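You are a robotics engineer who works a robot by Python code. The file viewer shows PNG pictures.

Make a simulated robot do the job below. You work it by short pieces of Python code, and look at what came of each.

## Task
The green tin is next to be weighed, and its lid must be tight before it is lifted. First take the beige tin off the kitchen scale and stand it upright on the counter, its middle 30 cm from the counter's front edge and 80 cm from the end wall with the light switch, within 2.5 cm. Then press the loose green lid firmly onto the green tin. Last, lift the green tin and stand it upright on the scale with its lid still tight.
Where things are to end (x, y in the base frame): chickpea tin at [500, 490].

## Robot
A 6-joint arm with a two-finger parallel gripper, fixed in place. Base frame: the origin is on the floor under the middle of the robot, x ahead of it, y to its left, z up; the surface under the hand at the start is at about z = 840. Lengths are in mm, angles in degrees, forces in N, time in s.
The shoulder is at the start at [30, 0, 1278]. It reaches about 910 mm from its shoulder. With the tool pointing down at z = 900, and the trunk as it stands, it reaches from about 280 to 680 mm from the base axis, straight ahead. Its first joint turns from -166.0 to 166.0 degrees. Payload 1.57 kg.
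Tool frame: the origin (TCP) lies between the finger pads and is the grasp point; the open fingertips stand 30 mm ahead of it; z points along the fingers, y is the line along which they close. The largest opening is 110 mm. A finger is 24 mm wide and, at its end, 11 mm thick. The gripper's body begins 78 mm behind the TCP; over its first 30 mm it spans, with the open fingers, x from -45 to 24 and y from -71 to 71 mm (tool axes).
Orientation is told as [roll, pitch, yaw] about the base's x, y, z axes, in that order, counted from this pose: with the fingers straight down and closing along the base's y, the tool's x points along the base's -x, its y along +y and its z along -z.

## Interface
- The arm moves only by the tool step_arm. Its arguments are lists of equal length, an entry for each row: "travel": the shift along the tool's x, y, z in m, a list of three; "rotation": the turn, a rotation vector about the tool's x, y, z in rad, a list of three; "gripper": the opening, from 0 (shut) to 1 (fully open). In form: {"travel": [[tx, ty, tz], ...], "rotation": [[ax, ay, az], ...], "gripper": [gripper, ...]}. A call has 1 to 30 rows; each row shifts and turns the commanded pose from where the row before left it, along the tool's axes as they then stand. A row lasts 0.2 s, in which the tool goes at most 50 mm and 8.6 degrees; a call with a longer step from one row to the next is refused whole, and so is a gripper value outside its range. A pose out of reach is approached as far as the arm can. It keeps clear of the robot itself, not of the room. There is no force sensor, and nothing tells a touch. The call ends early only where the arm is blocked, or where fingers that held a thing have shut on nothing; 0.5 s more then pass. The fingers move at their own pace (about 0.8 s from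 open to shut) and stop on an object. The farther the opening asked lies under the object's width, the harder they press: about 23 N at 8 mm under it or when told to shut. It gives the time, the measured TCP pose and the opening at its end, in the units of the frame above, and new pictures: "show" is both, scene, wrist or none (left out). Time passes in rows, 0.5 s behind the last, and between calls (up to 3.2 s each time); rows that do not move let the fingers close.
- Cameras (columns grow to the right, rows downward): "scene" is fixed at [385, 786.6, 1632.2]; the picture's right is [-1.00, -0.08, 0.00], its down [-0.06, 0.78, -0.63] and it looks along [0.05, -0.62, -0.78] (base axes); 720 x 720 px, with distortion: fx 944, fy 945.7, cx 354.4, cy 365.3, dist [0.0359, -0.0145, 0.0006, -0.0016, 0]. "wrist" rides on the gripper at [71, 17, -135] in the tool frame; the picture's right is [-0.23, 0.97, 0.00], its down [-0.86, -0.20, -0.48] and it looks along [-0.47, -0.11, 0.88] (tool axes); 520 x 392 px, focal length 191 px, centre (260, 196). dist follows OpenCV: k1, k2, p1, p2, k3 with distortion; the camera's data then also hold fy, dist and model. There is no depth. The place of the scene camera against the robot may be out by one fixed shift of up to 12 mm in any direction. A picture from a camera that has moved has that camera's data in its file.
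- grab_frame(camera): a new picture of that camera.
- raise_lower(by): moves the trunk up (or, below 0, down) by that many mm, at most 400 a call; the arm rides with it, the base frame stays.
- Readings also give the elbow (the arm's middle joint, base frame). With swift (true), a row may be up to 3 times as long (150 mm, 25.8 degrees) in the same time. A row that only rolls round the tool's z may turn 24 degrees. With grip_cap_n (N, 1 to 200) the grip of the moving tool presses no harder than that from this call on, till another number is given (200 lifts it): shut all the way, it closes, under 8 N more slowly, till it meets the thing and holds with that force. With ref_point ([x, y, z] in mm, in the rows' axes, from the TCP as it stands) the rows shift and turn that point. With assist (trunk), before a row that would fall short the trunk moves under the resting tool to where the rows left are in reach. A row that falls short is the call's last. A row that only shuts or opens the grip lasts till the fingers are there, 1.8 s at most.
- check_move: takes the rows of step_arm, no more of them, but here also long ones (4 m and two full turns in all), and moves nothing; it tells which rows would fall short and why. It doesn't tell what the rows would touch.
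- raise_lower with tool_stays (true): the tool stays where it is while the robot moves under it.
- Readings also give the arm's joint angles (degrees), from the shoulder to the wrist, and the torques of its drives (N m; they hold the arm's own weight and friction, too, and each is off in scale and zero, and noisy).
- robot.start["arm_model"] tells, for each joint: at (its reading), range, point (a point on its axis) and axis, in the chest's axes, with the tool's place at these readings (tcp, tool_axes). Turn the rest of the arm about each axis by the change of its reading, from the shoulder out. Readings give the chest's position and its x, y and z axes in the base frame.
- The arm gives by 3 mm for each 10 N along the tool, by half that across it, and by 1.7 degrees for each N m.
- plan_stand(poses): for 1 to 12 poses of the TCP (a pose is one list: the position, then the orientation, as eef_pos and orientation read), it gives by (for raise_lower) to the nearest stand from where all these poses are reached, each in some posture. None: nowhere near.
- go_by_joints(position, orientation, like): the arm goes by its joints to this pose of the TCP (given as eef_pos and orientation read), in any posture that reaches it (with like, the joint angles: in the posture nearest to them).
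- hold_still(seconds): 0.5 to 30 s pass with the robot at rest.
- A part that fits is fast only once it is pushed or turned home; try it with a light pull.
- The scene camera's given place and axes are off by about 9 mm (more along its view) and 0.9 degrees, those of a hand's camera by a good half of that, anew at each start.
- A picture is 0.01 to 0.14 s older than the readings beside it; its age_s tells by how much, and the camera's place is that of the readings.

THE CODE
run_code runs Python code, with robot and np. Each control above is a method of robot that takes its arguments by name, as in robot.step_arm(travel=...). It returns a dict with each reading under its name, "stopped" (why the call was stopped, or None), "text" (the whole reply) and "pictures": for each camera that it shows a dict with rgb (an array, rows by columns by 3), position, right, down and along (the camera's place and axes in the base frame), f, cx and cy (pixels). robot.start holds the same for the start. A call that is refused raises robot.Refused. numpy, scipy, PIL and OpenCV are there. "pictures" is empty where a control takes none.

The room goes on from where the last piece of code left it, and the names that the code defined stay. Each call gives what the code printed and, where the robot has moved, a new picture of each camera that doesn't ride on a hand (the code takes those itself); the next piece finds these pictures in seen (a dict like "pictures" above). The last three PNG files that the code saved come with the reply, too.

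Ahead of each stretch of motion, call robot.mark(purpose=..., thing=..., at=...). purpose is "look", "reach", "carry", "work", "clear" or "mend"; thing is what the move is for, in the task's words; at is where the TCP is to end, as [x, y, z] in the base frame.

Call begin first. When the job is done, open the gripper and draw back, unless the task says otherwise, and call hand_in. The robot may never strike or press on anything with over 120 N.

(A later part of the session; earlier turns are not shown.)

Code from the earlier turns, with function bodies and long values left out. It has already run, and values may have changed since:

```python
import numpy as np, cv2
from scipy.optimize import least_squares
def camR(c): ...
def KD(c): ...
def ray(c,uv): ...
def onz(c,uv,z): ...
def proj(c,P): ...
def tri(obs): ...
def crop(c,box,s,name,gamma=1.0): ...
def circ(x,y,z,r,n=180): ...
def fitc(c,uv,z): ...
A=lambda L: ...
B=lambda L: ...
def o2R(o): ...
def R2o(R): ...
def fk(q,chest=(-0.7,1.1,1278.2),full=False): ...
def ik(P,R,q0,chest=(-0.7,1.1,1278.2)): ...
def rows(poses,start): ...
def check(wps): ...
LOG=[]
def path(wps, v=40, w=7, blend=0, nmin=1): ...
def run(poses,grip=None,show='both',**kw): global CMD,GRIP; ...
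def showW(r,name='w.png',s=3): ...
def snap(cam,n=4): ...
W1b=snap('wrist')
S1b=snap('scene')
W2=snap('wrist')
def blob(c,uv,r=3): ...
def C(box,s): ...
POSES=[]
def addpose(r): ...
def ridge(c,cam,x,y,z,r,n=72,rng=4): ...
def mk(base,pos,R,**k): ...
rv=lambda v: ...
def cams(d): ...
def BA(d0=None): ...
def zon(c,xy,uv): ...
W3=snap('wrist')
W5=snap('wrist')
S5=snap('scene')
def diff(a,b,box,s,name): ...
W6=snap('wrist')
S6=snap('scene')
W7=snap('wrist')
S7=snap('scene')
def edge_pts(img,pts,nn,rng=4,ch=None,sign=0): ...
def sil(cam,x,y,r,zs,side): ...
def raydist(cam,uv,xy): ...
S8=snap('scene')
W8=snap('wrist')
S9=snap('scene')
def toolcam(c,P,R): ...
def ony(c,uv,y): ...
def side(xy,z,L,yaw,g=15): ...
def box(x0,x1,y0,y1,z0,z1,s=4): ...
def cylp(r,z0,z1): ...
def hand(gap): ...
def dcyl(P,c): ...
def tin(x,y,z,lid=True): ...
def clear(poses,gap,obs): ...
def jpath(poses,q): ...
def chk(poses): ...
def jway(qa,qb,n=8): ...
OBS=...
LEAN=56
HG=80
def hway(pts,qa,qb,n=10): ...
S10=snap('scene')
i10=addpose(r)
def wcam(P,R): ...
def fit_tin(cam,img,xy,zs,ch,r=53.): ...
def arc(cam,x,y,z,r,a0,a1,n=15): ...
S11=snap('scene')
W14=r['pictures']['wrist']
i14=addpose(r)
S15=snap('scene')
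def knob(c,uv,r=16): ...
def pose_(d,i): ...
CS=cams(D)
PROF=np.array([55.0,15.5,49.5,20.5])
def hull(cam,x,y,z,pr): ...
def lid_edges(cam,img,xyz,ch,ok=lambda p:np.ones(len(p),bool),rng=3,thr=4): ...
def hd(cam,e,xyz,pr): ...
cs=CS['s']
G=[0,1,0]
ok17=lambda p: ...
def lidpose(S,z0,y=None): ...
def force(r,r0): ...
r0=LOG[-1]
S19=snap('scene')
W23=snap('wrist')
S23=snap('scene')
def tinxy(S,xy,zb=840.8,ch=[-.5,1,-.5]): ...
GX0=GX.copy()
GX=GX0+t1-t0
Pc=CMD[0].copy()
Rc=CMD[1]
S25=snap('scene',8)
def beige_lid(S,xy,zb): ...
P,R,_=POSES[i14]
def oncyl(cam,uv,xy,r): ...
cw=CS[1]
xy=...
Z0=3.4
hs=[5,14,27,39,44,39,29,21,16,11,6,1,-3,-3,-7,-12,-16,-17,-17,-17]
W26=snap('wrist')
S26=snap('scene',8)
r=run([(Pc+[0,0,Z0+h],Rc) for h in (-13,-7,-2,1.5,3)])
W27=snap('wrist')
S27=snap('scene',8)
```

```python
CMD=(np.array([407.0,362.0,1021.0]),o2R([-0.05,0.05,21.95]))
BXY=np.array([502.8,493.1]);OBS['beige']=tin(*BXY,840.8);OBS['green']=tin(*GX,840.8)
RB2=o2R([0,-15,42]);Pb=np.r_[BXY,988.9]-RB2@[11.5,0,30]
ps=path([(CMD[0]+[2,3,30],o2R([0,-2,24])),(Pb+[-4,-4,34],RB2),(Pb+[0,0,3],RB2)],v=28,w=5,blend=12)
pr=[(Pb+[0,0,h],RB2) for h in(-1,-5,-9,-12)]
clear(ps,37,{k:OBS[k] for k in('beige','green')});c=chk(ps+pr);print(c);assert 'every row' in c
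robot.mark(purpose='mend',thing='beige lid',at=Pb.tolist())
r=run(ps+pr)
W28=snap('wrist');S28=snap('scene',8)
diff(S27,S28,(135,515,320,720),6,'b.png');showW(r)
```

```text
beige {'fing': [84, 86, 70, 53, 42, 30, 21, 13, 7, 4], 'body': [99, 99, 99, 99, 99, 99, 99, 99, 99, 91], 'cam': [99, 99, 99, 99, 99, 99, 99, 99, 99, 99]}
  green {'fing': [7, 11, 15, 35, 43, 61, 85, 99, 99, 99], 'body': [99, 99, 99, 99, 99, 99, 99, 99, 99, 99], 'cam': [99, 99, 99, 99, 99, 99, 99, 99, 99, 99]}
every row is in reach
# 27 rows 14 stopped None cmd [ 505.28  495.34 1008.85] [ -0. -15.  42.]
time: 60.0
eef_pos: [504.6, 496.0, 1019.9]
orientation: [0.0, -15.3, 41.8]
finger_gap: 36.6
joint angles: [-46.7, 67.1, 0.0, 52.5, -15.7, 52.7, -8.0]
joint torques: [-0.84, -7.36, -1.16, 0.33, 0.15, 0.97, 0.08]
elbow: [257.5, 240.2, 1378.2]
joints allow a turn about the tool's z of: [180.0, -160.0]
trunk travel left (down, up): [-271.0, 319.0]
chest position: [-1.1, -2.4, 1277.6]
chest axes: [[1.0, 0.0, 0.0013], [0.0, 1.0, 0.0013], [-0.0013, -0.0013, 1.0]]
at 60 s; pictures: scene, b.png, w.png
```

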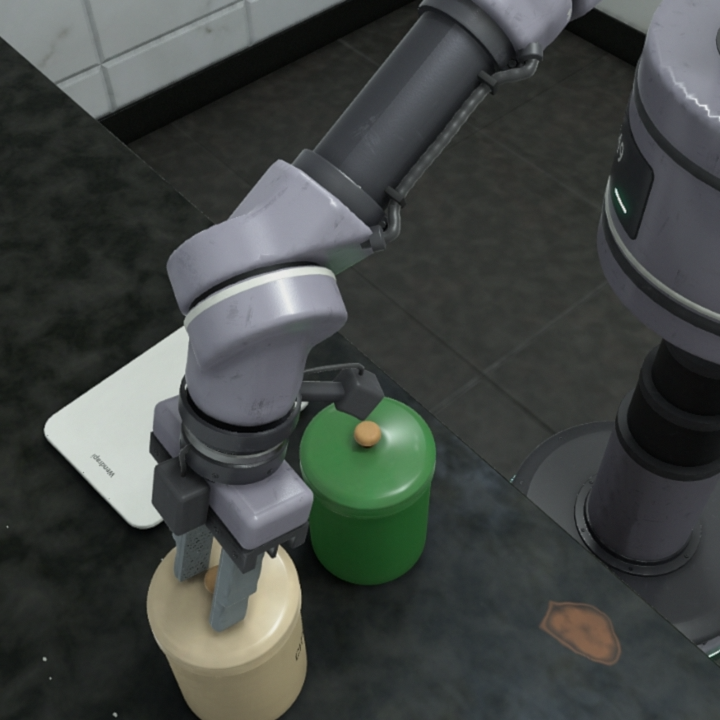

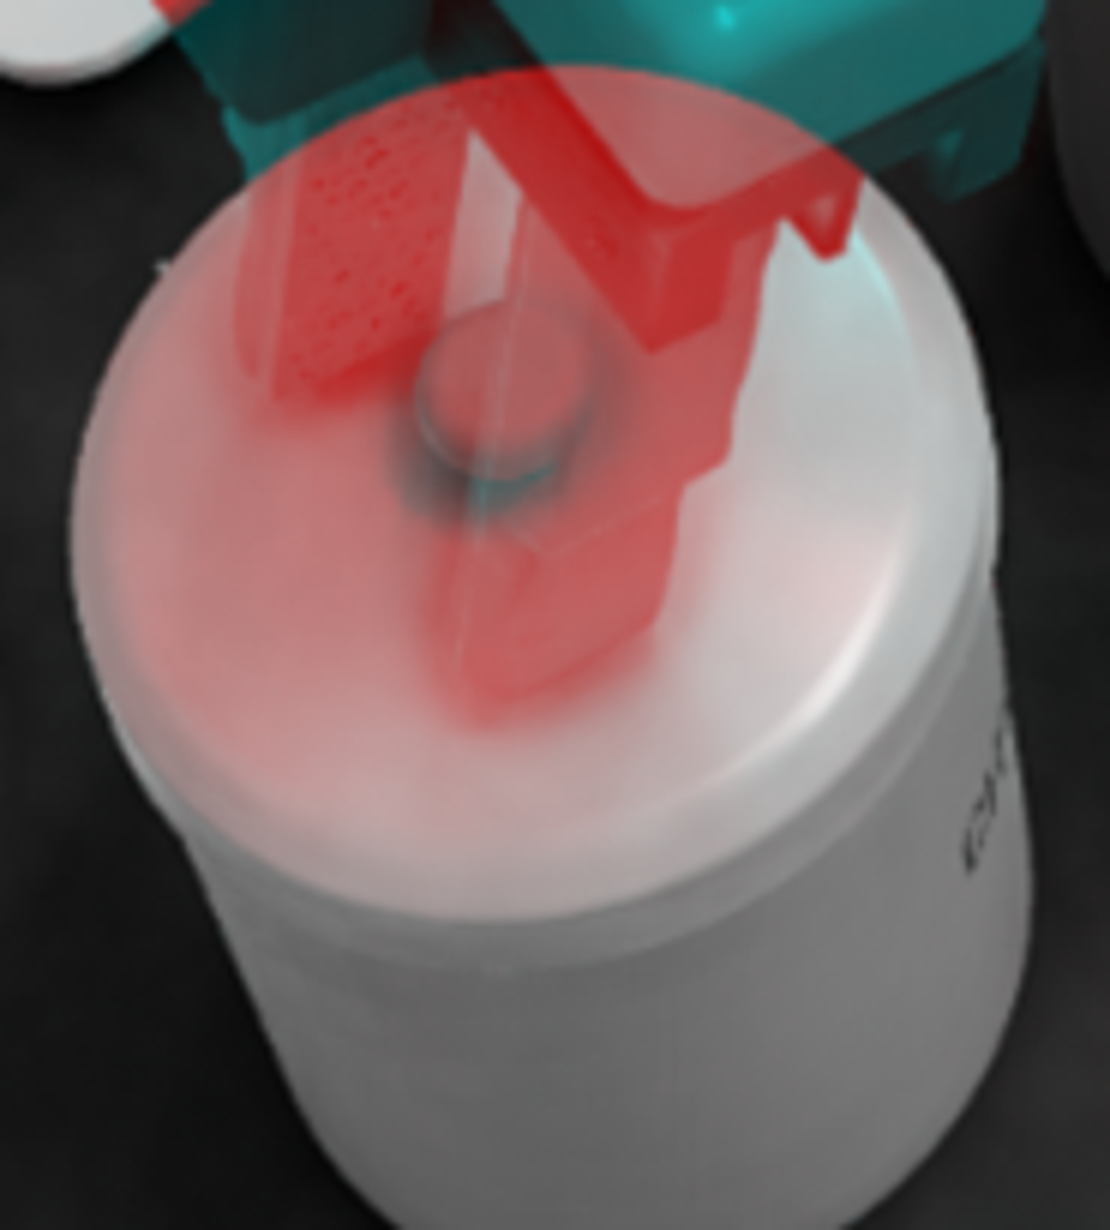

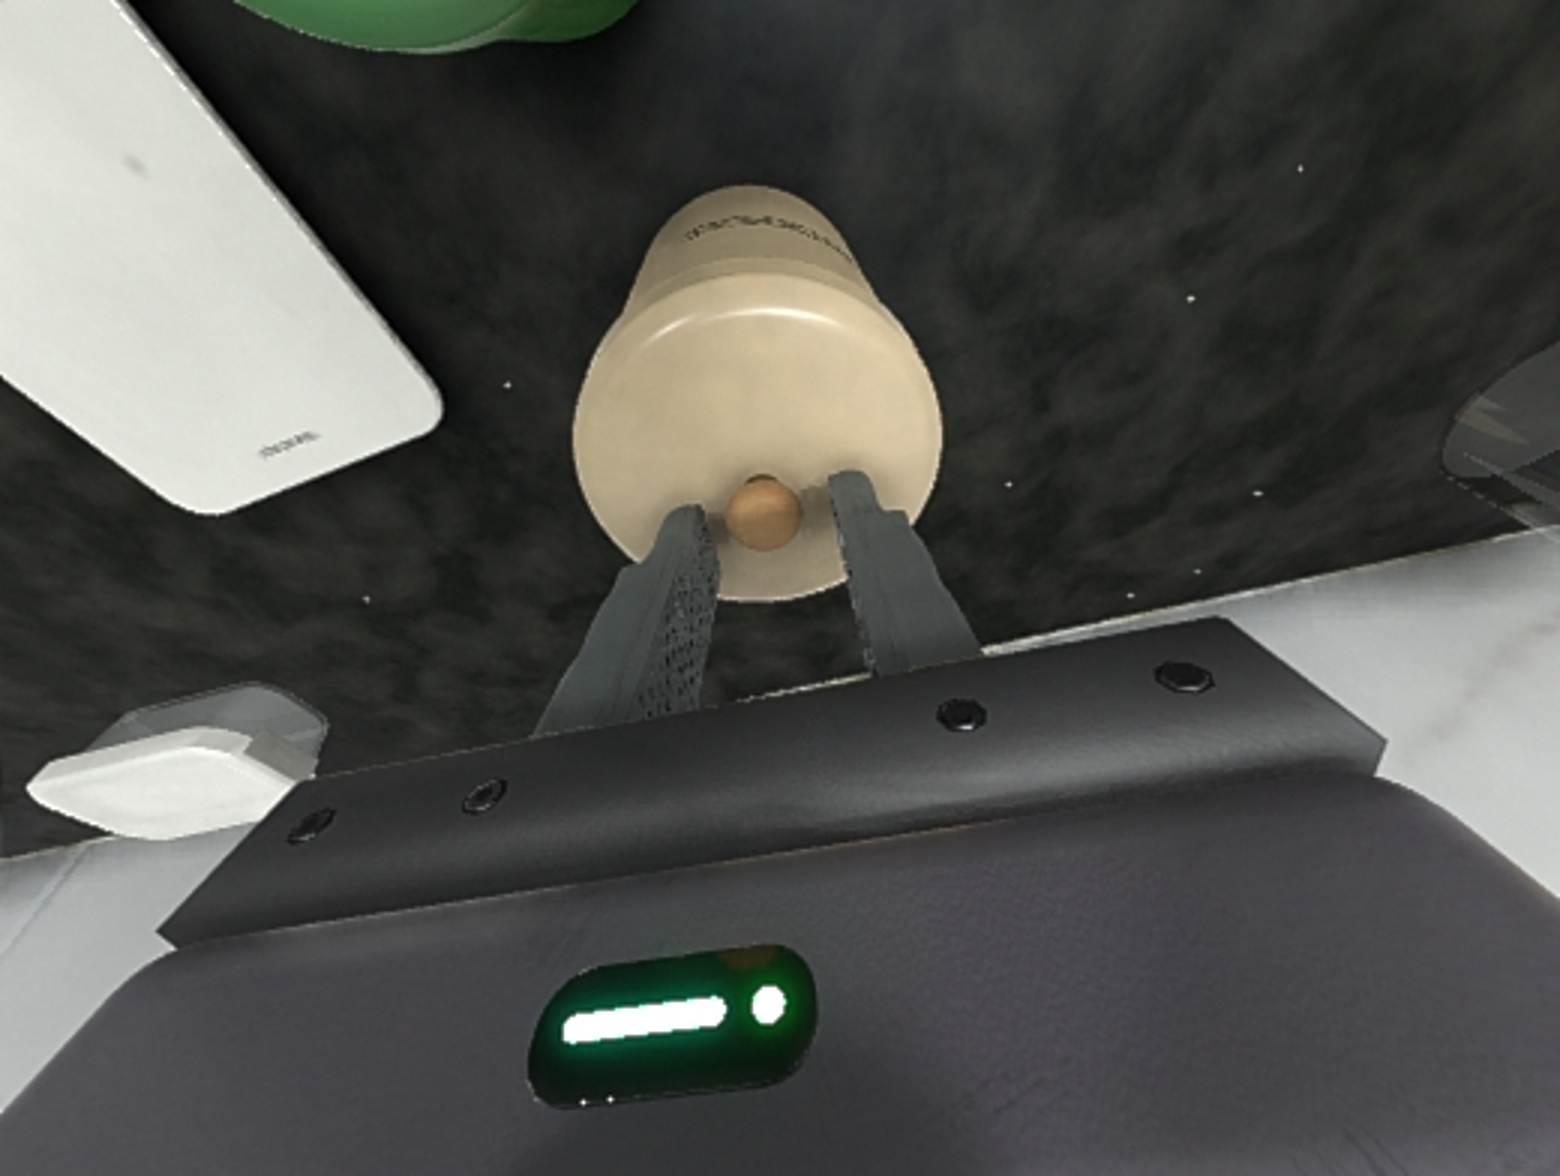

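```python
def tinxy2(S,xy,zb,ch,a0=20,a1=165,zs=None):
    p,n=arc(cs,*xy,zb+1.2,52.9,a0,a1,80);m=p[:,1]<715;e,st=edge_pts(S['rgb'],p[m],n[m],3,ch=ch,sign=-1)
    f=least_squares(lambda x:np.linalg.norm(onz(cs,e,zb+2.2)[:,:2]-x,axis=1)-52.9,xy,loss='soft_l1',f_scale=.3);return f.x,np.round(f.fun[::6],1)
def lidxy(S,xy,zb,ok):
    p,n=arc(cs,*xy,zb+121.0+PROF[1],PROF[0],70,140);ef,st=edge_pts(S['rgb'],p,n,3.5,ch=G,sign=-1)
    c=proj(cs,[*xy,zb+137])[0]
    e=lid_edges(cs,S['rgb'],[*xy,zb+121.0],G,lambda p:(p[:,1]<c[1]+5)&ok(p))
    return least_squares(lambda x:np.r_[hd(cs,e,[*x,zb+121.0],PROF),np.linalg.norm(onz(cs,ef,zb+121.0+PROF[1])[:,:2]-x,axis=1)-PROF[0]],xy,loss='soft_l1',f_scale=.3).x
for nm,S in(('S1',S1b),('S5',S5),('S6',S6),('S7',S7),('S8',S8),('S9',S9),('S10',S10),('S11',S11)):
    t=tinxy2(S,np.array([613.5,260]),858.6,[1,0,-1],40,170)[0];l=lidxy(S,[613.8,259.5],858.6,lambda p:(p[:,0]<100)|((p[:,0]>170)&(p[:,0]<190)&(nm!='S11')));print(nm,t,l,l-t)
for nm,S in(('S15',S15),('S27',S27),('S28',S28)):
    t,res=tinxy2(S,np.array([503,493.]),840.8,[1,0,-1],25,200);l=lidxy(S,[503,492.5],840.8,lambda p:p[:,1]>562);print(nm,t,l,l-t,res)
for nm,S,g in(('S19',S19,GX0),('S23',S23,GX),('S27',S27,GX),('S28',S28,GX)):
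    t,res=tinxy2(S,g,840.8,[-.5,1,-.5],5,175);l=lidxy(S,g,840.8,lambda p:(p[:,0]>410)|((p[:,1]>425)&(p[:,1]<455)));print(nm,t,l,l-t,res)
crop(S28,(285,385,450,595),7,'a.png',0.7)
```

```text
S1 [613.01 260.05] [613.13 259.89] [ 0.12 -0.16]
S5 [613.25 260.02] [613.28 259.84] [ 0.03 -0.18]
S6 [613.23 260.04] [613.31 259.92] [ 0.08 -0.12]
S7 [613.49 260.01] [615.03 257.8 ] [ 1.54 -2.21]
S8 [613.5  260.02] [613.54 259.87] [ 0.04 -0.15]
S9 [613.49 260.05] [614.   258.82] [ 0.51 -1.23]
S10 [613.45 260.06] [614.19 258.62] [ 0.73 -1.44]
S11 [613.43 259.44] [614.14 257.82] [ 0.71 -1.62]
S15 [502.75 493.35] [503.14 491.74] [ 0.38 -1.6 ] [ 0.8  0.2 -0.1 -0.1  0.   0.1  0.2  0.7]
S27 [502.77 493.39] [503.14 491.76] [ 0.38 -1.63] [ 0.7  0.1 -0.  -0.1  0.1  0.1  0.2  0.8]
S28 [502.76 493.39] [503.16 491.79] [ 0.4 -1.6] [ 0.7 -0.   0.1 -0.1 -0.   0.   0.2  0.8]
S19 [403.99 360.15] [404.44 359.77] [ 0.45 -0.38] [ 0.2  0.  -0.2 -0.1 -0.1  0.2 -0.  -0.  -0.  -0.1  0.1  0.   0.   0.1]
S23 [406.12 361.72] [406.6  361.32] [ 0.48 -0.41] [ 0.  -0.  -0.1  0.  -0.   0.2  0.1  0.1 -0.1 -0.   0.1 -0.1  0.1 -0.1]
S27 [406.18 361.83] [406.61 361.4 ] [ 0.42 -0.43] [ 0.3 -0.  -0.   0.1  0.1  0.1  0.   0.  -0.1  0.  -0.1 -0.1  0.1  0.2]
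S28 [406.18 361.85] [406.61 361.38] [ 0.43 -0.46] [ 0.3 -0.1 -0.1  0.   0.1  0.   0.   0.  -0.  -0.1  0.   0.   0.  -0. ]
at 60 s; pictures: a.png
```

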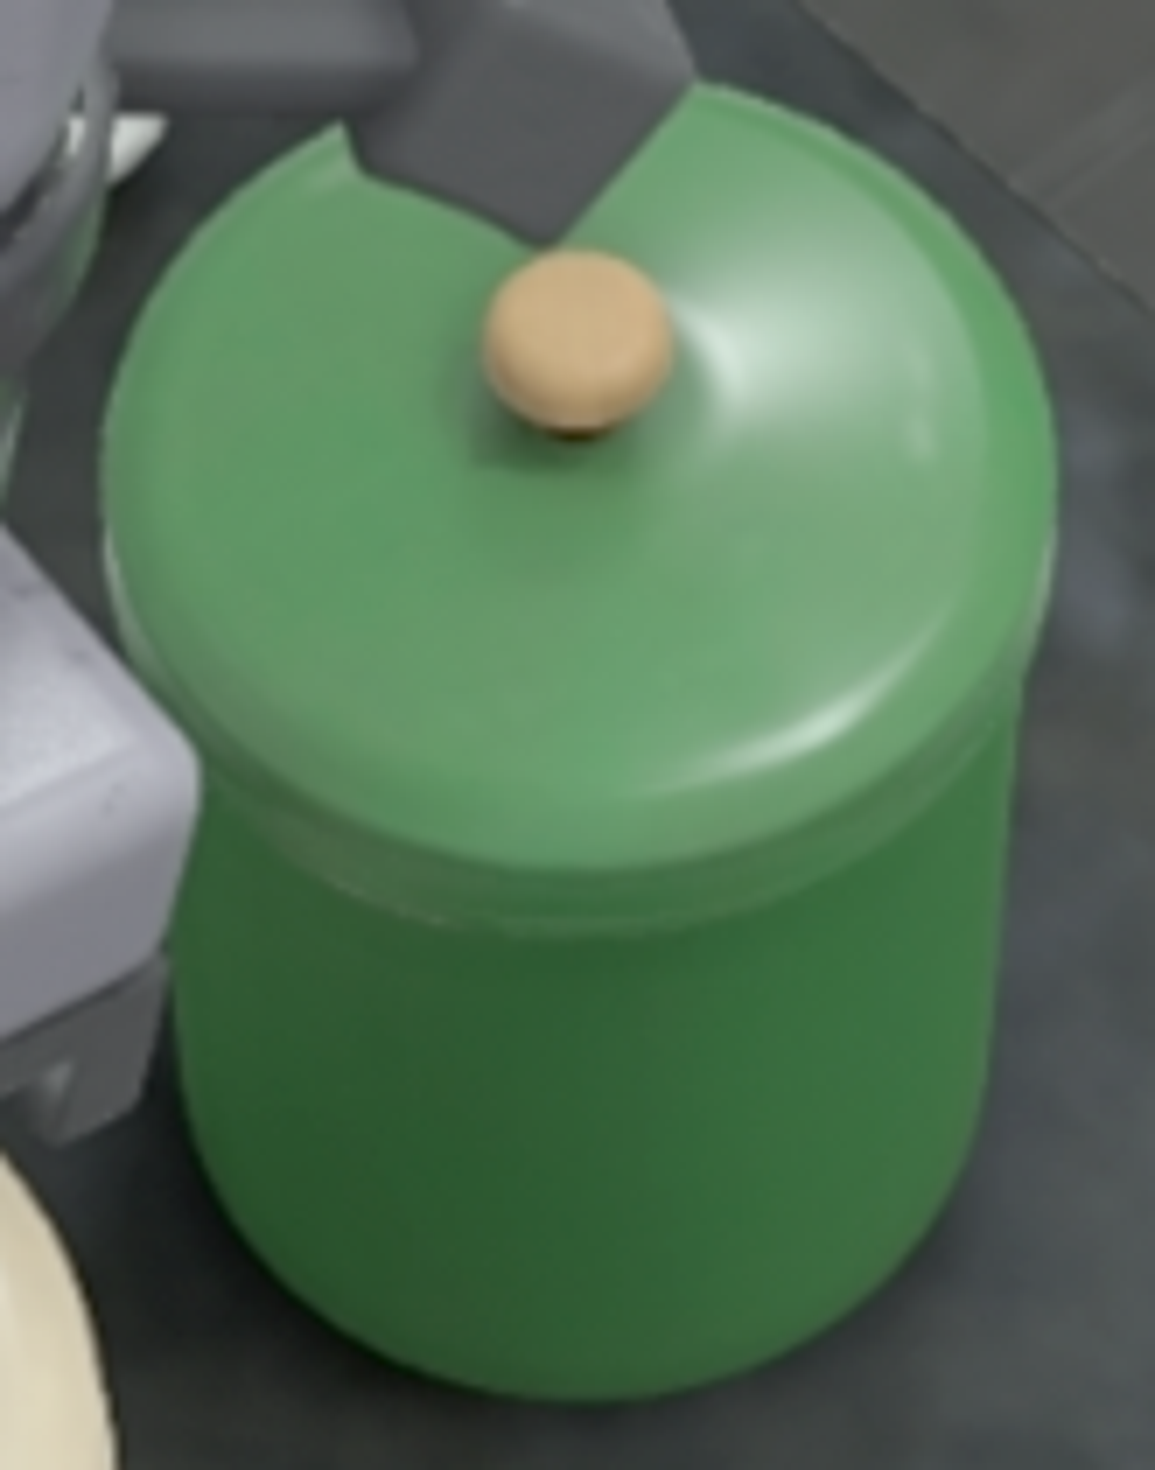

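```python
i28=addpose(LOG[-1])
def rel_w(i,Wi,xy,zb,az):
    P,R,_=POSES[i];cw=wcam(P,R);img=Wi['rgb'];xy=np.array(xy,float)
    for it in range(2):
        E=[]
        for sd in(1,-1):
            p,n=sil(cw,*xy,53,zb+np.arange(15,105,6.),sd);e,st=edge_pts(img,p,n,3,ch=[1,0,-1],sign=-1);E.append(e)
        E=np.vstack(E)
        p,n=arc(cw,*xy,zb+2.2,52.9,az+180-55,az+180+45,25);eb,st=edge_pts(img,p,n,3,ch=[1,0,-1],sign=-1)
        f=least_squares(lambda x:np.r_[raydist(cw,E,x[:2])-x[2],np.linalg.norm(onz(cw,eb,zb+2.2)[:,:2]-x[:2],axis=1)-x[2]],[*xy,53],loss='soft_l1',f_scale=.3);xy=f.x[:2]
    p,n=arc(cw,*xy,zb+136.6,55.1,az+180-45,az+180+40,25);ef,st=edge_pts(img,p,n,3,ch=G,sign=-1)
    e=lid_edges(cw,img,[*xy,zb+121],[1,0,-1],lambda p:(p[:,1]>125)&(p[:,1]<165)|(p[:,1]>197)&(p[:,0]>246)&(p[:,0]<268),thr=3)
    g=least_squares(lambda x:np.r_[hd(cw,e,x,PROF),np.linalg.norm(onz(cw,ef,x[2]+PROF[1])[:,:2]-x[:2],axis=1)-PROF[0]],[*xy,zb+121],loss='soft_l1',f_scale=.3)
    g2=least_squares(lambda x:np.r_[hd(cw,e,[*x,zb+121],PROF),np.linalg.norm(onz(cw,ef,zb+121+PROF[1])[:,:2]-x[:2],axis=1)-PROF[0]],xy,loss='soft_l1',f_scale=.3)
    a=np.radians(az);M=np.array([[np.cos(a),np.sin(a)],[-np.sin(a),np.cos(a)]])
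    print(i,'tin',f.x,'lid',g.x-[0,0,zb],'lid-tin radial,lateral',M@(g2.x-xy))
rel_w(2,W2,[613.1,260.05],858.6,35);rel_w(3,W3,[613.1,260.05],858.6,35)
for j,Wi in((4,W5),(5,W6),(6,W7),(7,W8)): rel_w(addpose(LOG[j]),Wi,[613.3,260.05],858.6,35)
rel_w(i28,W28,[502.8,493.2],840.8,42)
a=np.hstack([W3['rgb'][55:215,185:325],W28['rgb'][55:215,185:325]]);crop(a,(0,0,280,160),6,'a.png')
```

```text
2 tin [614.99 261.04  52.91] lid [615.35 260.98 121.31] lid-tin radial,lateral [ 0.35 -0.26]
3 tin [613.26 260.57  53.19] lid [613.3  260.46 121.49] lid-tin radial,lateral [ 0.13 -0.11]
15 tin [613.   260.93  52.73] lid [613.87 261.47 121.1 ] lid-tin radial,lateral [ 1.05 -0.06]
16 tin [614.26 260.99  53.3 ] lid [614.17 261.02 122.09] lid-tin radial,lateral [0.28 0.09]
17 tin [613.5  260.52  53.  ] lid [614.39 260.81 123.38] lid-tin radial,lateral [ 1.64 -0.14]
18 tin [614.07 260.98  52.92] lid [614.75 261.3  121.81] lid-tin radial,lateral [ 1.  -0.1]
14 tin [503.24 494.55  53.88] lid [502.93 494.06 121.82] lid-tin radial,lateral [-0.31 -0.23]
at 60 s; pictures: a.png
```

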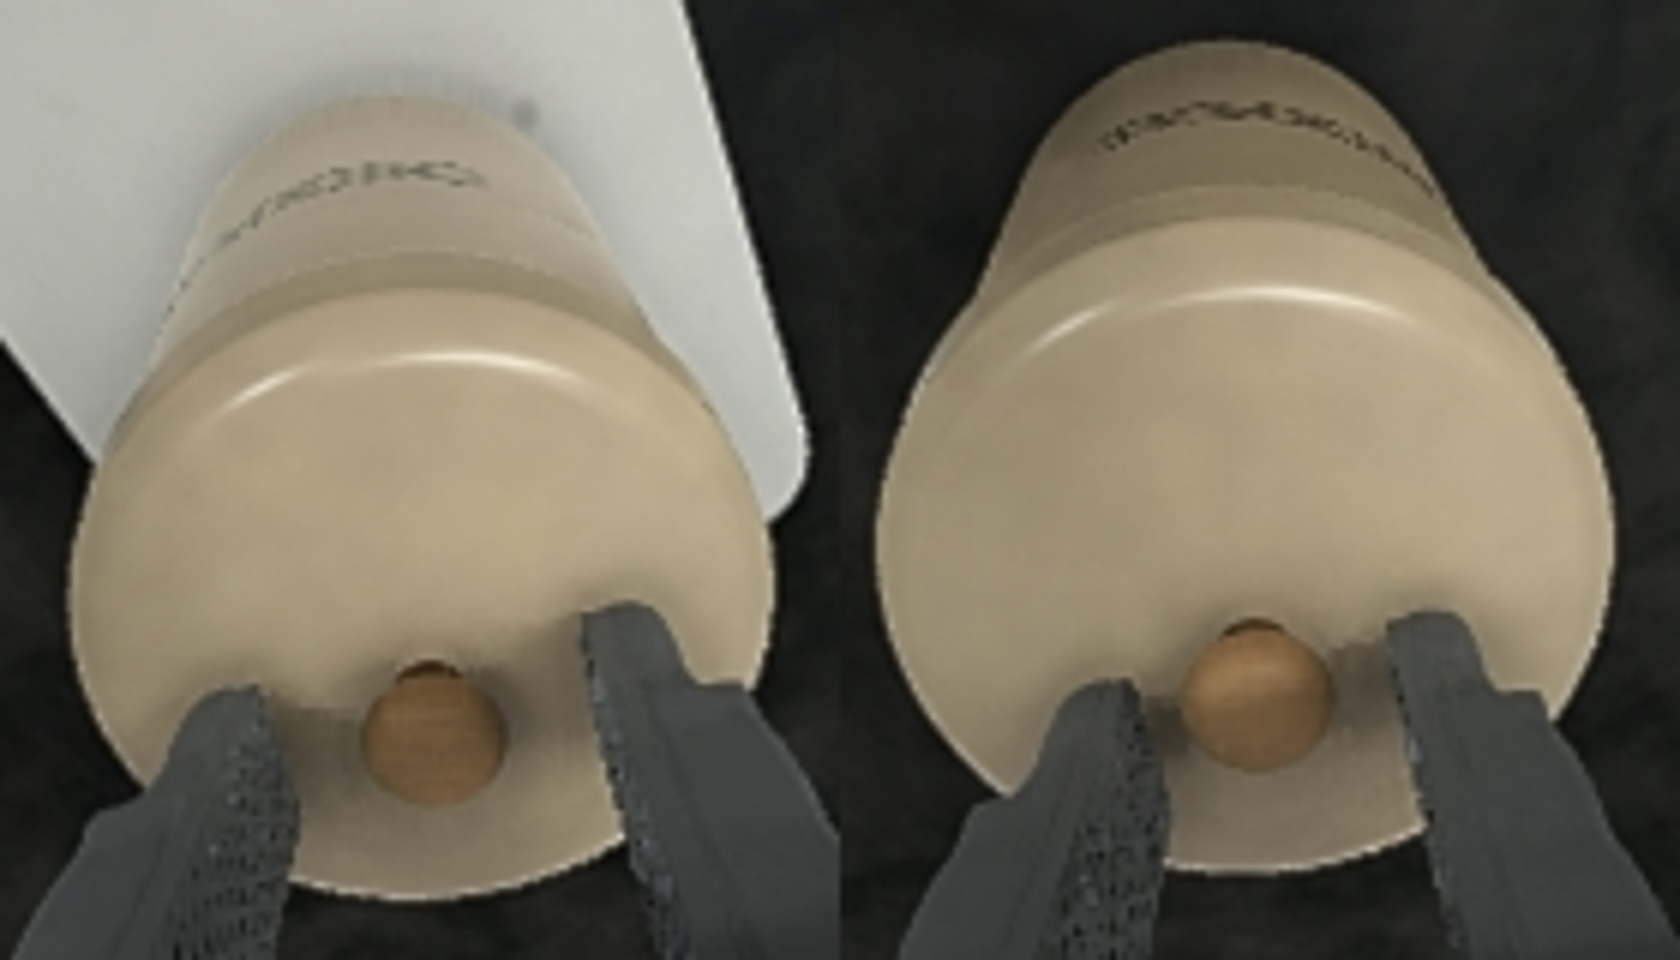

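```python
KB2=np.array([503.1,493.5,1001.5]);PK=KB2-21.3*RB2[:,2];print(PK,Pb)
robot.mark(purpose='mend',thing='beige lid',at=PK.tolist())
ps=[(Pb+[0,0,-7],RB2),(Pb+[0,0,-1],RB2),(Pb+[-0.5,-0.5,2],RB2),((Pb+PK)/2+[0,0,1.5],RB2),(PK,RB2)]
r=run(ps)
W29=snap('wrist');S29=snap('scene');P,R,_=POSES[addpose(r)]
k=knob(W29,proj(wcam(P,R),KB2)[0],17);print('knob in tool',R.T@(onz(wcam(P,R),k,KB2[2])[0]-P))
print(lidxy(S29,[503,492.5],840.8,lambda p:p[:,1]>562));crop(W29,(190,90,340,230),7,'a.png')
```

```text
[ 499.    489.81 1022.07] [ 505.28  495.34 1020.85]
# 28 rows 5 stopped None cmd [ 499.    489.81 1022.07] [ -0. -15.  42.]
time: 61.4
eef_pos: [498.4, 489.5, 1021.7]
orientation: [0.0, -15.0, 41.8]
finger_gap: 36.6
joint angles: [-46.7, 64.6, 0.0, 57.0, -15.2, 50.8, -7.2]
joint torques: [-0.68, -24.14, -1.07, -6.57, -0.13, -0.19, 0.1]
elbow: [251.9, 239.7, 1395.1]
joints allow a turn about the tool's z of: [180.0, -160.0]
trunk travel left (down, up): [-271.0, 319.0]
chest position: [-0.4, -0.5, 1277.9]
chest axes: [[1.0, 0.0, 0.0001], [0.0, 1.0, 0.0001], [-0.0001, -0.0001, 1.0]]
knob in tool [ 2.   -0.2  20.38]
[503.16 491.77]
at 61 s; pictures: scene, a.png
```

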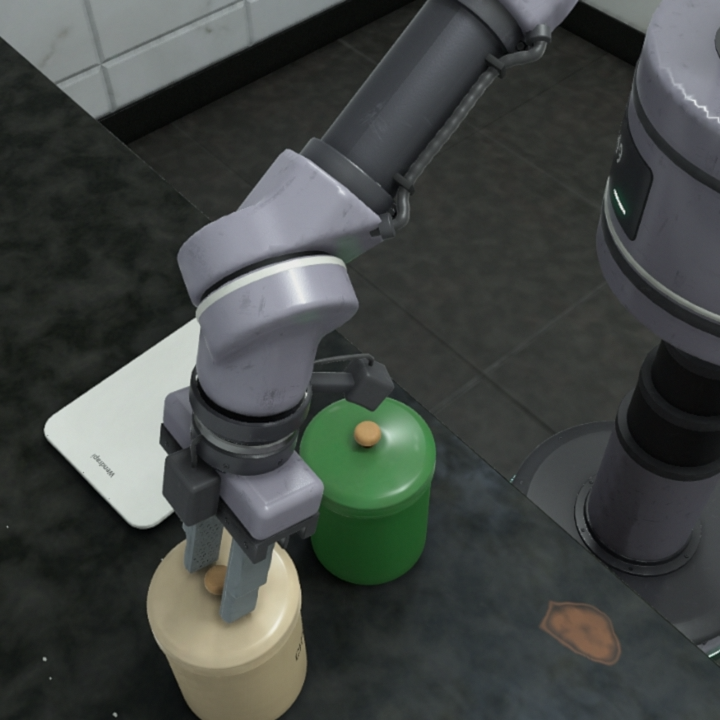

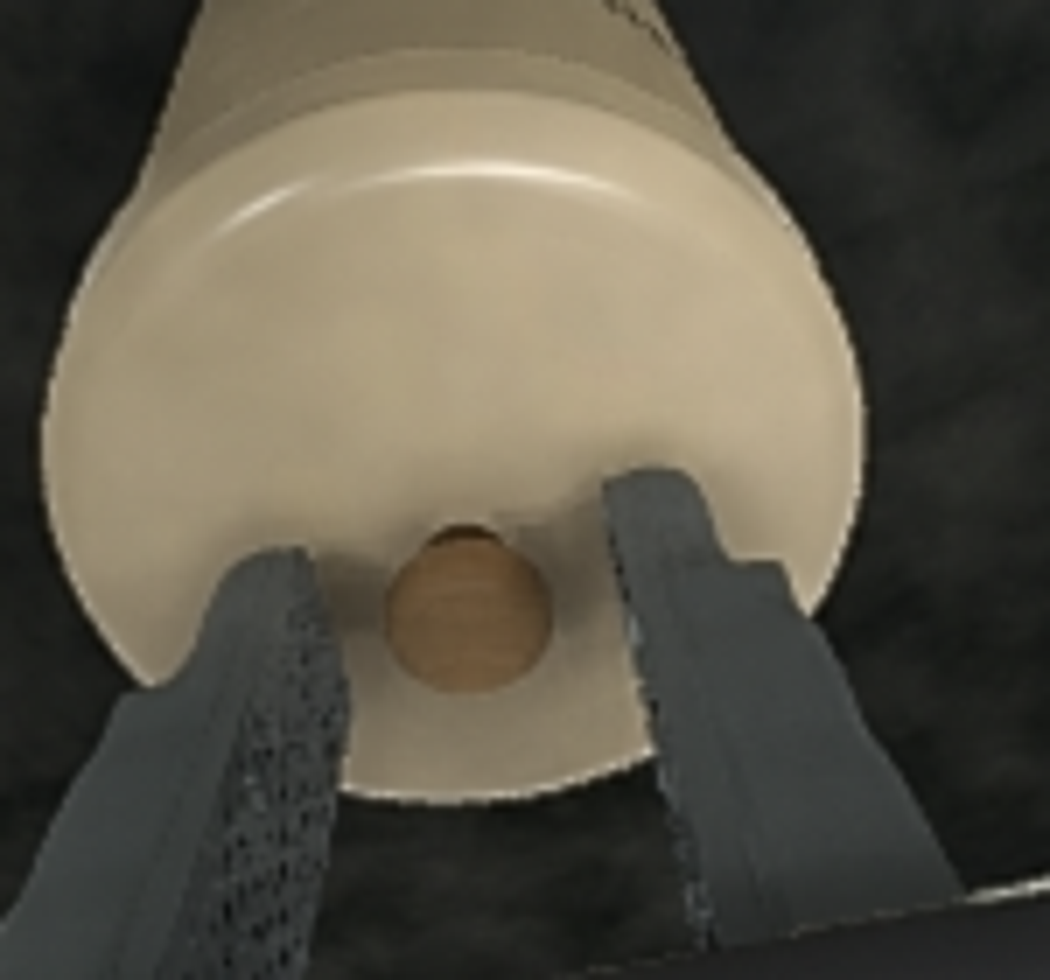

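```python
hs=[0,3,10,20,30,35,30,22,16,11,6,1,-4,-9,-14,-16,-16]
r=run([(PK+[0,0,h],RB2) for h in hs],grip=0.0)
W30=snap('wrist');S30=snap('scene',8)
t,res=tinxy2(S30,np.array([503,493.]),840.8,[1,0,-1],25,200);l=lidxy(S30,[503,492.5],840.8,lambda p:p[:,1]>562);print(t,l,l-t)
diff(S29,S30,(135,515,320,720),6,'b.png');diff(W29,W30,(190,80,340,220),7,'c.png')
```

```text
# 29 rows 17 stopped None cmd [ 499.    489.81 1006.07] [ -0. -15.  42.]
time: 65.3
eef_pos: [498.3, 489.2, 1020.9]
orientation: [0.1, -15.8, 41.7]
finger_gap: 19.9
joint angles: [-46.8, 65.0, 0.0, 57.0, -14.9, 49.4, -6.7]
joint torques: [-0.42, -4.91, -0.37, 2.39, -0.02, 1.33, 0.07]
elbow: [253.5, 236.4, 1390.6]
joints allow a turn about the tool's z of: [180.0, -160.0]
trunk travel left (down, up): [-271.0, 319.0]
chest position: [-1.7, -1.5, 1278.2]
chest axes: [[1.0, 0.0, 0.0017], [0.0, 1.0, 0.0017], [-0.0017, -0.0017, 1.0]]
[502.69 493.52] [502.79 492.71] [ 0.1  -0.81]
at 65 s; pictures: scene, b.png, c.png
```

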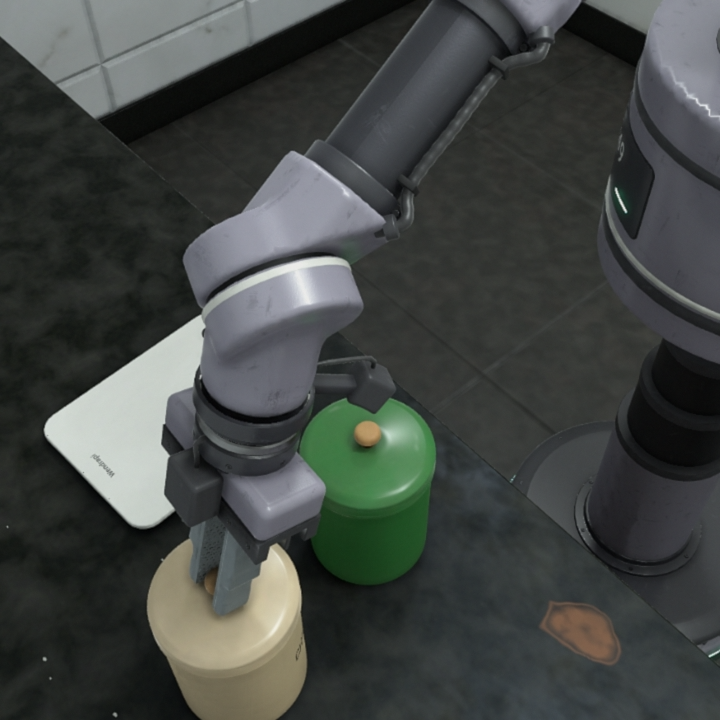

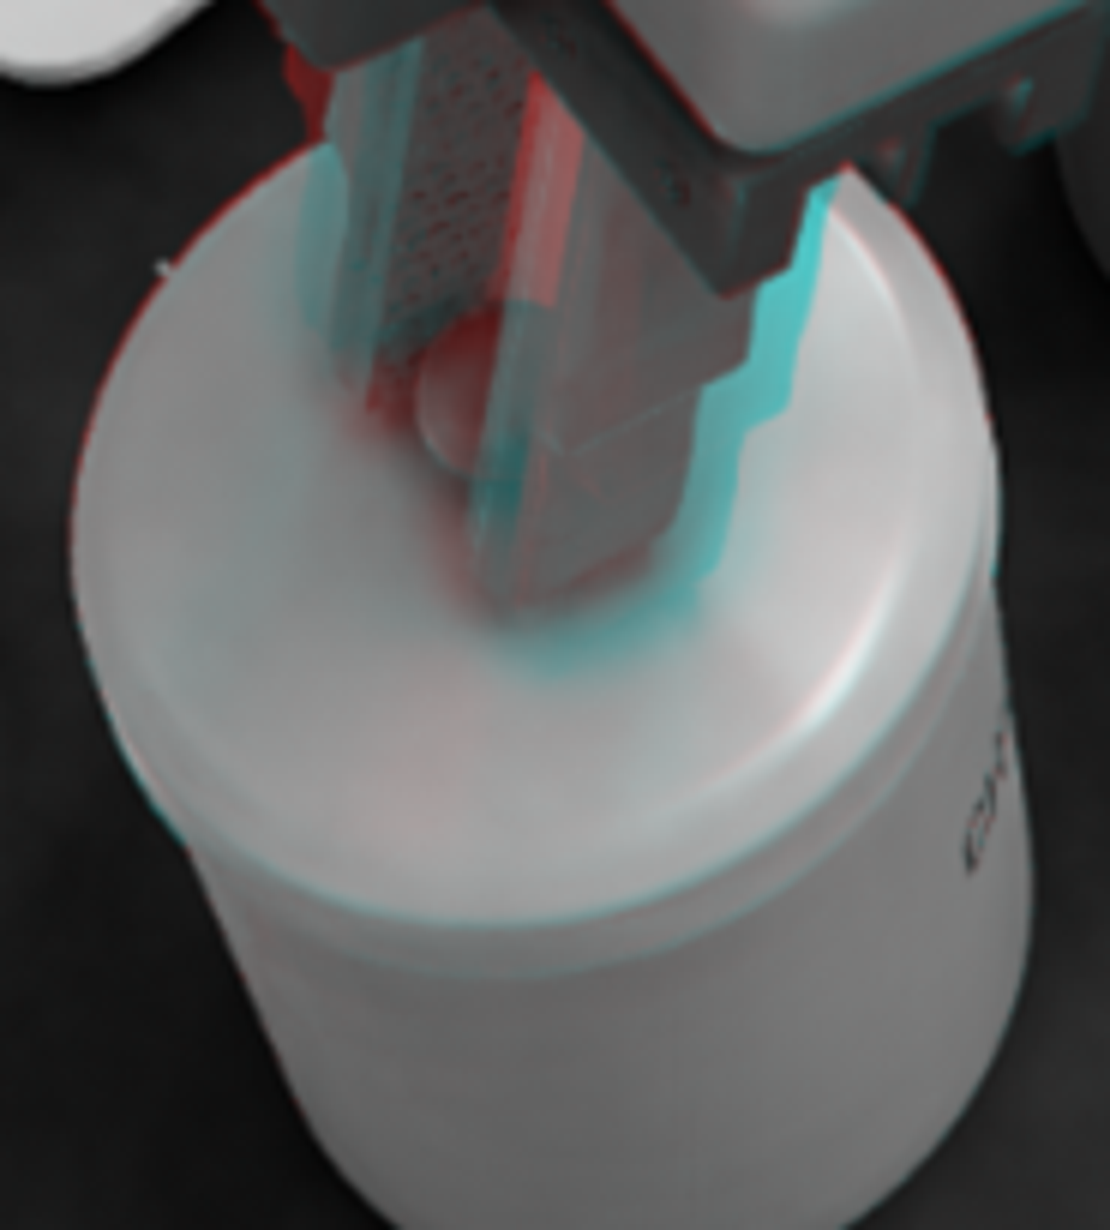

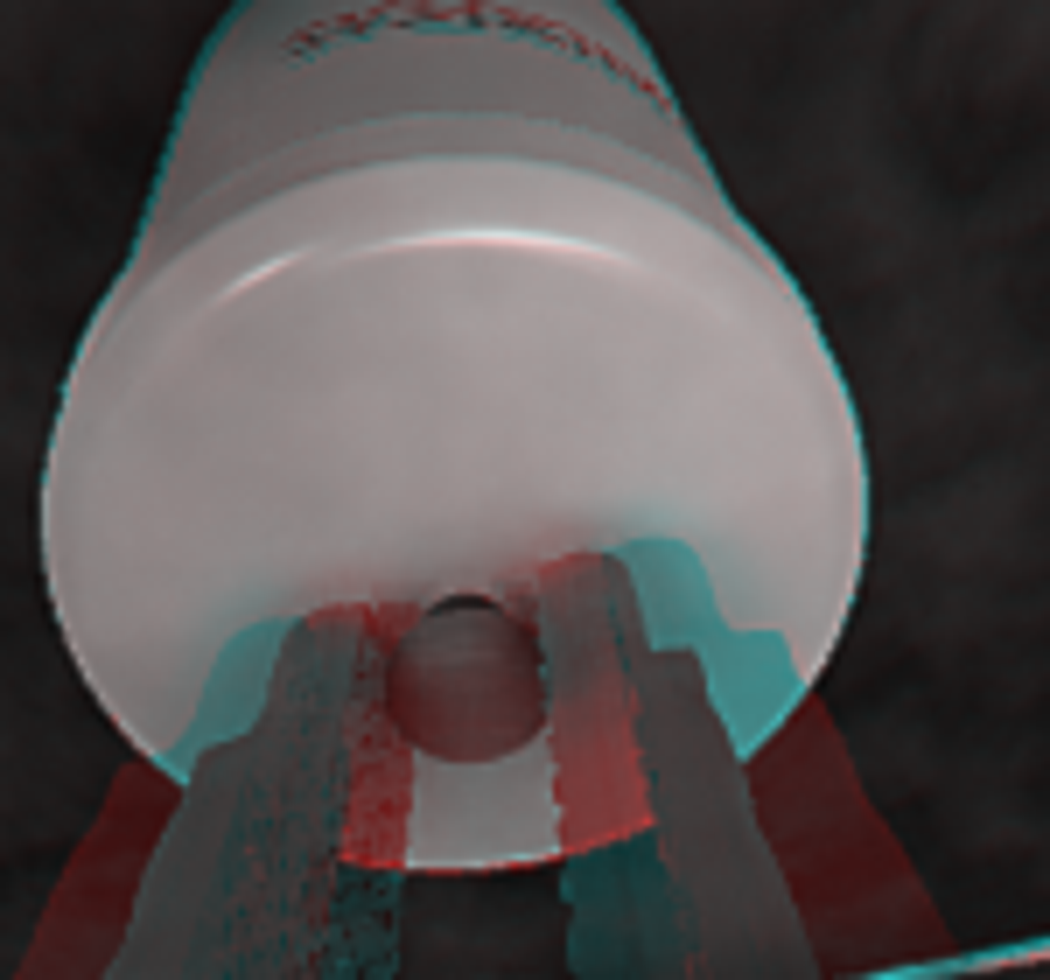

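```python
GX=np.array([406.25,361.85]);OBS['green']=tin(*GX,840.8);YG=38
ug=np.array([np.cos(np.radians(YG)),np.sin(np.radians(YG)),0])
Pgg,Rgg=side(GX,840.8+HG,LEAN,YG);qc=np.array(LOG[-1]['joint angles'])
rel=[(PK+[0,0,-11],RB2),(PK+[0,0,-8],RB2),(PK+[0,0,-8],RB2)]
C0=(PK+[-3,-3,30],RB2);C1=(np.r_[GX,1056]+20*ug,o2R([0,-20,42]));C2=(np.r_[GX,0]-96*ug+[0,0,985],o2R([0,-50,YG]))
qa=ik(*C1,qc)[0];qb=ik(*C2,[-46,50,0,124,23,-65,18])[0];print(qa,qb)
sv=CMD;CMD=rel[-1]
ps=path([C0,C1]+hway([C1[0],np.r_[GX,1050]-45*ug,np.r_[GX,1025]-85*ug,C2[0]],qa,qb,12)+[(Pgg-66*ug+[0,0,6],Rgg),(Pgg-50*ug,Rgg)],v=30,w=5,blend=12);CMD=sv
print(len(ps));print(np.c_[[p for p,_ in ps],[R2o(r) for _,r in ps],jpath(ps,qc)])
clear(ps[:6],37,{k:OBS[k] for k in('beige','green')});clear(ps+[(Pgg,Rgg)],110,{k:OBS[k] for k in('beige','green')})
cn=onz(cs,[(38,429),(143,535),(316,397),(211,308)],858.6);print(cn,cn.mean(0))
SX=np.array([611,258.])
print(chk(rel+ps+[(Pgg,Rgg),side(GX,970,LEAN,YG),side(SX,970,LEAN,22),side(SX,936,LEAN,22)]))
```

```text
[-43.82  39.17   0.   105.37  -6.83  17.89  -0.56] [-50.43  53.01   0.   143.21  32.39 -77.83  25.76]
17
[[ 498.24  489.05 1023.76   -0.    -15.     42.    -46.57   64.38    0.     57.27  -15.01   50.55   -7.63    0.  ]
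 [ 496.59  487.32 1042.87   -0.    -15.     42.    -46.57   62.02    0.     58.49  -15.37   51.91   -8.07    0.  ]
 [ 484.91  469.92 1052.66    0.    -15.75   42.    -46.25   56.6     0.     68.05  -13.83   46.11   -6.54    0.  ]
 [ 468.87  445.51 1053.51   -0.    -16.83   42.    -45.74   51.26    0.     79.33  -11.74   37.85   -4.46    0.  ]
 [ 452.84  421.09 1054.36    0.    -17.92   42.    -45.16   46.67    0.     89.1    -9.96   30.51   -2.8     0.  ]
 [ 436.8   396.68 1055.22    0.    -19.     42.    -44.5    42.6     0.     97.89   -8.33   23.76   -1.47    0.  ]
 [ 420.99  374.22 1055.68    0.12  -20.34   41.83  -43.88   39.05    0.    105.86   -6.61   17.07   -0.13    0.  ]
 [ 406.26  361.86 1054.16    1.73  -24.65   39.51  -43.77   36.36    0.    114.24   -2.02    5.41    3.18    0.  ]
 [ 391.15  350.05 1052.38    3.21  -29.01   37.11  -44.04   34.48    0.    122.      3.23   -6.53    6.1     0.  ]
 [ 375.06  337.48 1050.19    4.42  -33.5    34.91  -44.74   33.46    0.    129.49    8.46  -19.34    9.61    0.  ]
 [ 357.73  323.94 1039.62    5.02  -38.14   33.25  -46.06   35.11    0.    136.45   14.78  -34.81   13.88    0.  ]
 [ 340.68  310.62 1022.98    4.21  -42.93   33.43  -48.     39.87    0.    142.01   21.95  -52.4    18.72    0.  ]
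 [ 333.65  305.13  999.08    1.93  -47.46   35.71  -49.67   47.93    0.    143.34   28.69  -68.81   23.26    0.  ]
 [ 333.61  305.1   974.19   -0.    -51.3    38.    -50.41   56.2     0.    141.68   33.67  -81.51   27.37    0.  ]
 [ 341.26  311.08  946.63   -0.    -54.62   38.    -50.35   63.98    0.    137.16   36.88  -89.82   31.07    0.  ]
 [ 349.96  317.87  932.73    0.    -56.     38.    -49.97   67.19    0.    133.68   37.28  -91.29   31.45    0.  ]
 [ 357.05  323.41  929.19    0.    -56.     38.    -49.56   67.46    0.    131.88   36.22  -89.35   30.25    0.  ]]
  beige {'fing': [4, 10, 21, 34, 48, 63], 'body': [93, 99, 99, 99, 99, 99], 'cam': [99, 99, 99, 99, 99, 99]}
  green {'fing': [95, 97, 83, 62, 44, 39], 'body': [99, 99, 99, 99, 99, 99], 'cam': [99, 99, 99, 99, 99, 99]}
  beige {'fing': [10, 28, 38, 43, 51, 66, 84, 98, 99, 99, 99, 99, 99, 99, 99, 99, 99, 85], 'body': [93, 99, 99, 99, 99, 99, 99, 99, 99, 99, 99, 99, 99, 99, 99, 99, 99, 99], 'cam': [99, 99, 99, 99, 99, 99, 99, 99, 99, 99, 99, 99, 99, 99, 99, 99, 99, 99]}
  green {'fing': [96, 99, 86, 66, 51, 43, 40, 37, 34, 34, 33, 35, 29, 27, 22, 15, 10, 2], 'body': [99, 99, 99, 99, 99, 99, 99, 99, 99, 99, 99, 99, 99, 99, 83, 70, 60, 15], 'cam': [99, 99, 99, 99, 99, 99, 99, 99, 99, 99, 99, 99, 99, 99, 99, 99, 99, 92]}
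[[733.04 277.56 858.6 ]
 [606.83 386.15 858.6 ]
 [466.09 223.59 858.6 ]
 [590.52 110.57 858.6 ]] [599.12 249.47 858.6 ]
every row is in reach
at 65 s; pictures: scene
```

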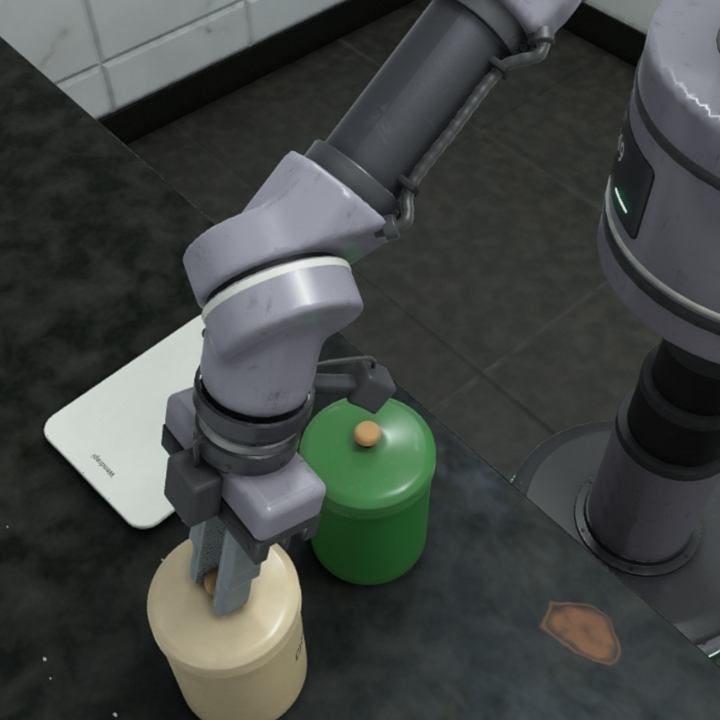

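```python
C0=(PK+[0,0,28],RB2);C1=(np.r_[GX,1050]+20*ug,o2R([0,-18,42]));C2=(np.r_[GX,0]-88*ug+[0,0,980],o2R([0,-44,YG]))
qa=ik(*C1,qc)[0];qb=ik(*C2,[-46,50,0,124,23,-65,18])[0]
sv=CMD;CMD=rel[-1]
ps=path([C0,C1]+hway([C1[0],np.r_[GX,1042]-42*ug,np.r_[GX,1016]-77*ug,C2[0]],qa,qb,12)+[(Pgg-66*ug+[0,0,6],o2R([0,-54,YG])),(Pgg-50*ug,Rgg)],v=28,w=5,blend=10);CMD=sv
J=jpath(ps,qc);print(J[:,3].max(),abs(np.diff(J,axis=0)).max(0));clear(ps,110,{'green':OBS['green']})
H=hand(110);assert min(dcyl(P+v@R.T,c) for P,R in ps for v in H.values() for c in OBS['green'])>8
c=chk(rel+ps);assert 'every row' in c
robot.mark(purpose='reach',thing='green tin',at=Pgg.tolist())
r=run(rel+ps,grip=[0,0,0.33,0.33]+[1]*(len(ps)-1))
W31=snap('wrist');S31=snap('scene',8);i31=addpose(r);showW(r)
t,res=tinxy2(S31,np.array([503,493.]),840.8,[1,0,-1],25,200);l=lidxy(S31,[503,492.5],840.8,lambda p:p[:,1]>562);print('beige',t,l,l-t)
t,res=tinxy2(S31,GX,840.8,[-.5,1,-.5],5,130);l=lidxy(S31,GX,840.8,lambda p:(p[:,0]>425)|((p[:,1]>425)&(p[:,1]<455)));print('green',t,l,l-t)
```

```text
139.95502300267066 [ 1.64  7.81  0.   10.42  6.37 15.89  5.35  0.  ]
  green {'fing': [97, 99, 90, 69, 53, 41, 36, 32, 28, 27, 25, 24, 23, 24, 21, 15, 10], 'body': [99, 99, 99, 99, 99, 99, 99, 99, 99, 99, 99, 99, 99, 91, 78, 68, 60], 'cam': [99, 99, 99, 99, 99, 99, 99, 99, 99, 99, 99, 99, 99, 99, 99, 99, 99]}
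# 30 rows 20 stopped None cmd [357.05 323.41 929.19] [  0. -56.  38.]
time: 70.2
eef_pos: [356.1, 322.9, 930.1]
orientation: [-0.2, -55.9, 38.1]
finger_gap: 109.6
joint angles: [-50.3, 67.3, 0.0, 132.1, 37.0, -89.4, 30.4]
joint torques: [-0.64, -15.88, -0.05, 0.1, -0.08, -0.86, 0.17]
elbow: [241.1, 252.3, 1375.3]
joints allow a turn about the tool's z of: [140.0, -200.0]
trunk travel left (down, up): [-271.0, 319.0]
chest position: [-0.3, -0.4, 1278.5]
chest axes: [[1.0, 0.0, 0.0001], [0.0, 1.0, 0.0], [-0.0001, 0.0, 1.0]]
beige [502.69 493.44] [502.76 492.66] [ 0.08 -0.78]
green [406.15 361.83] [406.5  361.27] [ 0.35 -0.56]
at 70 s; pictures: scene, w.png
```

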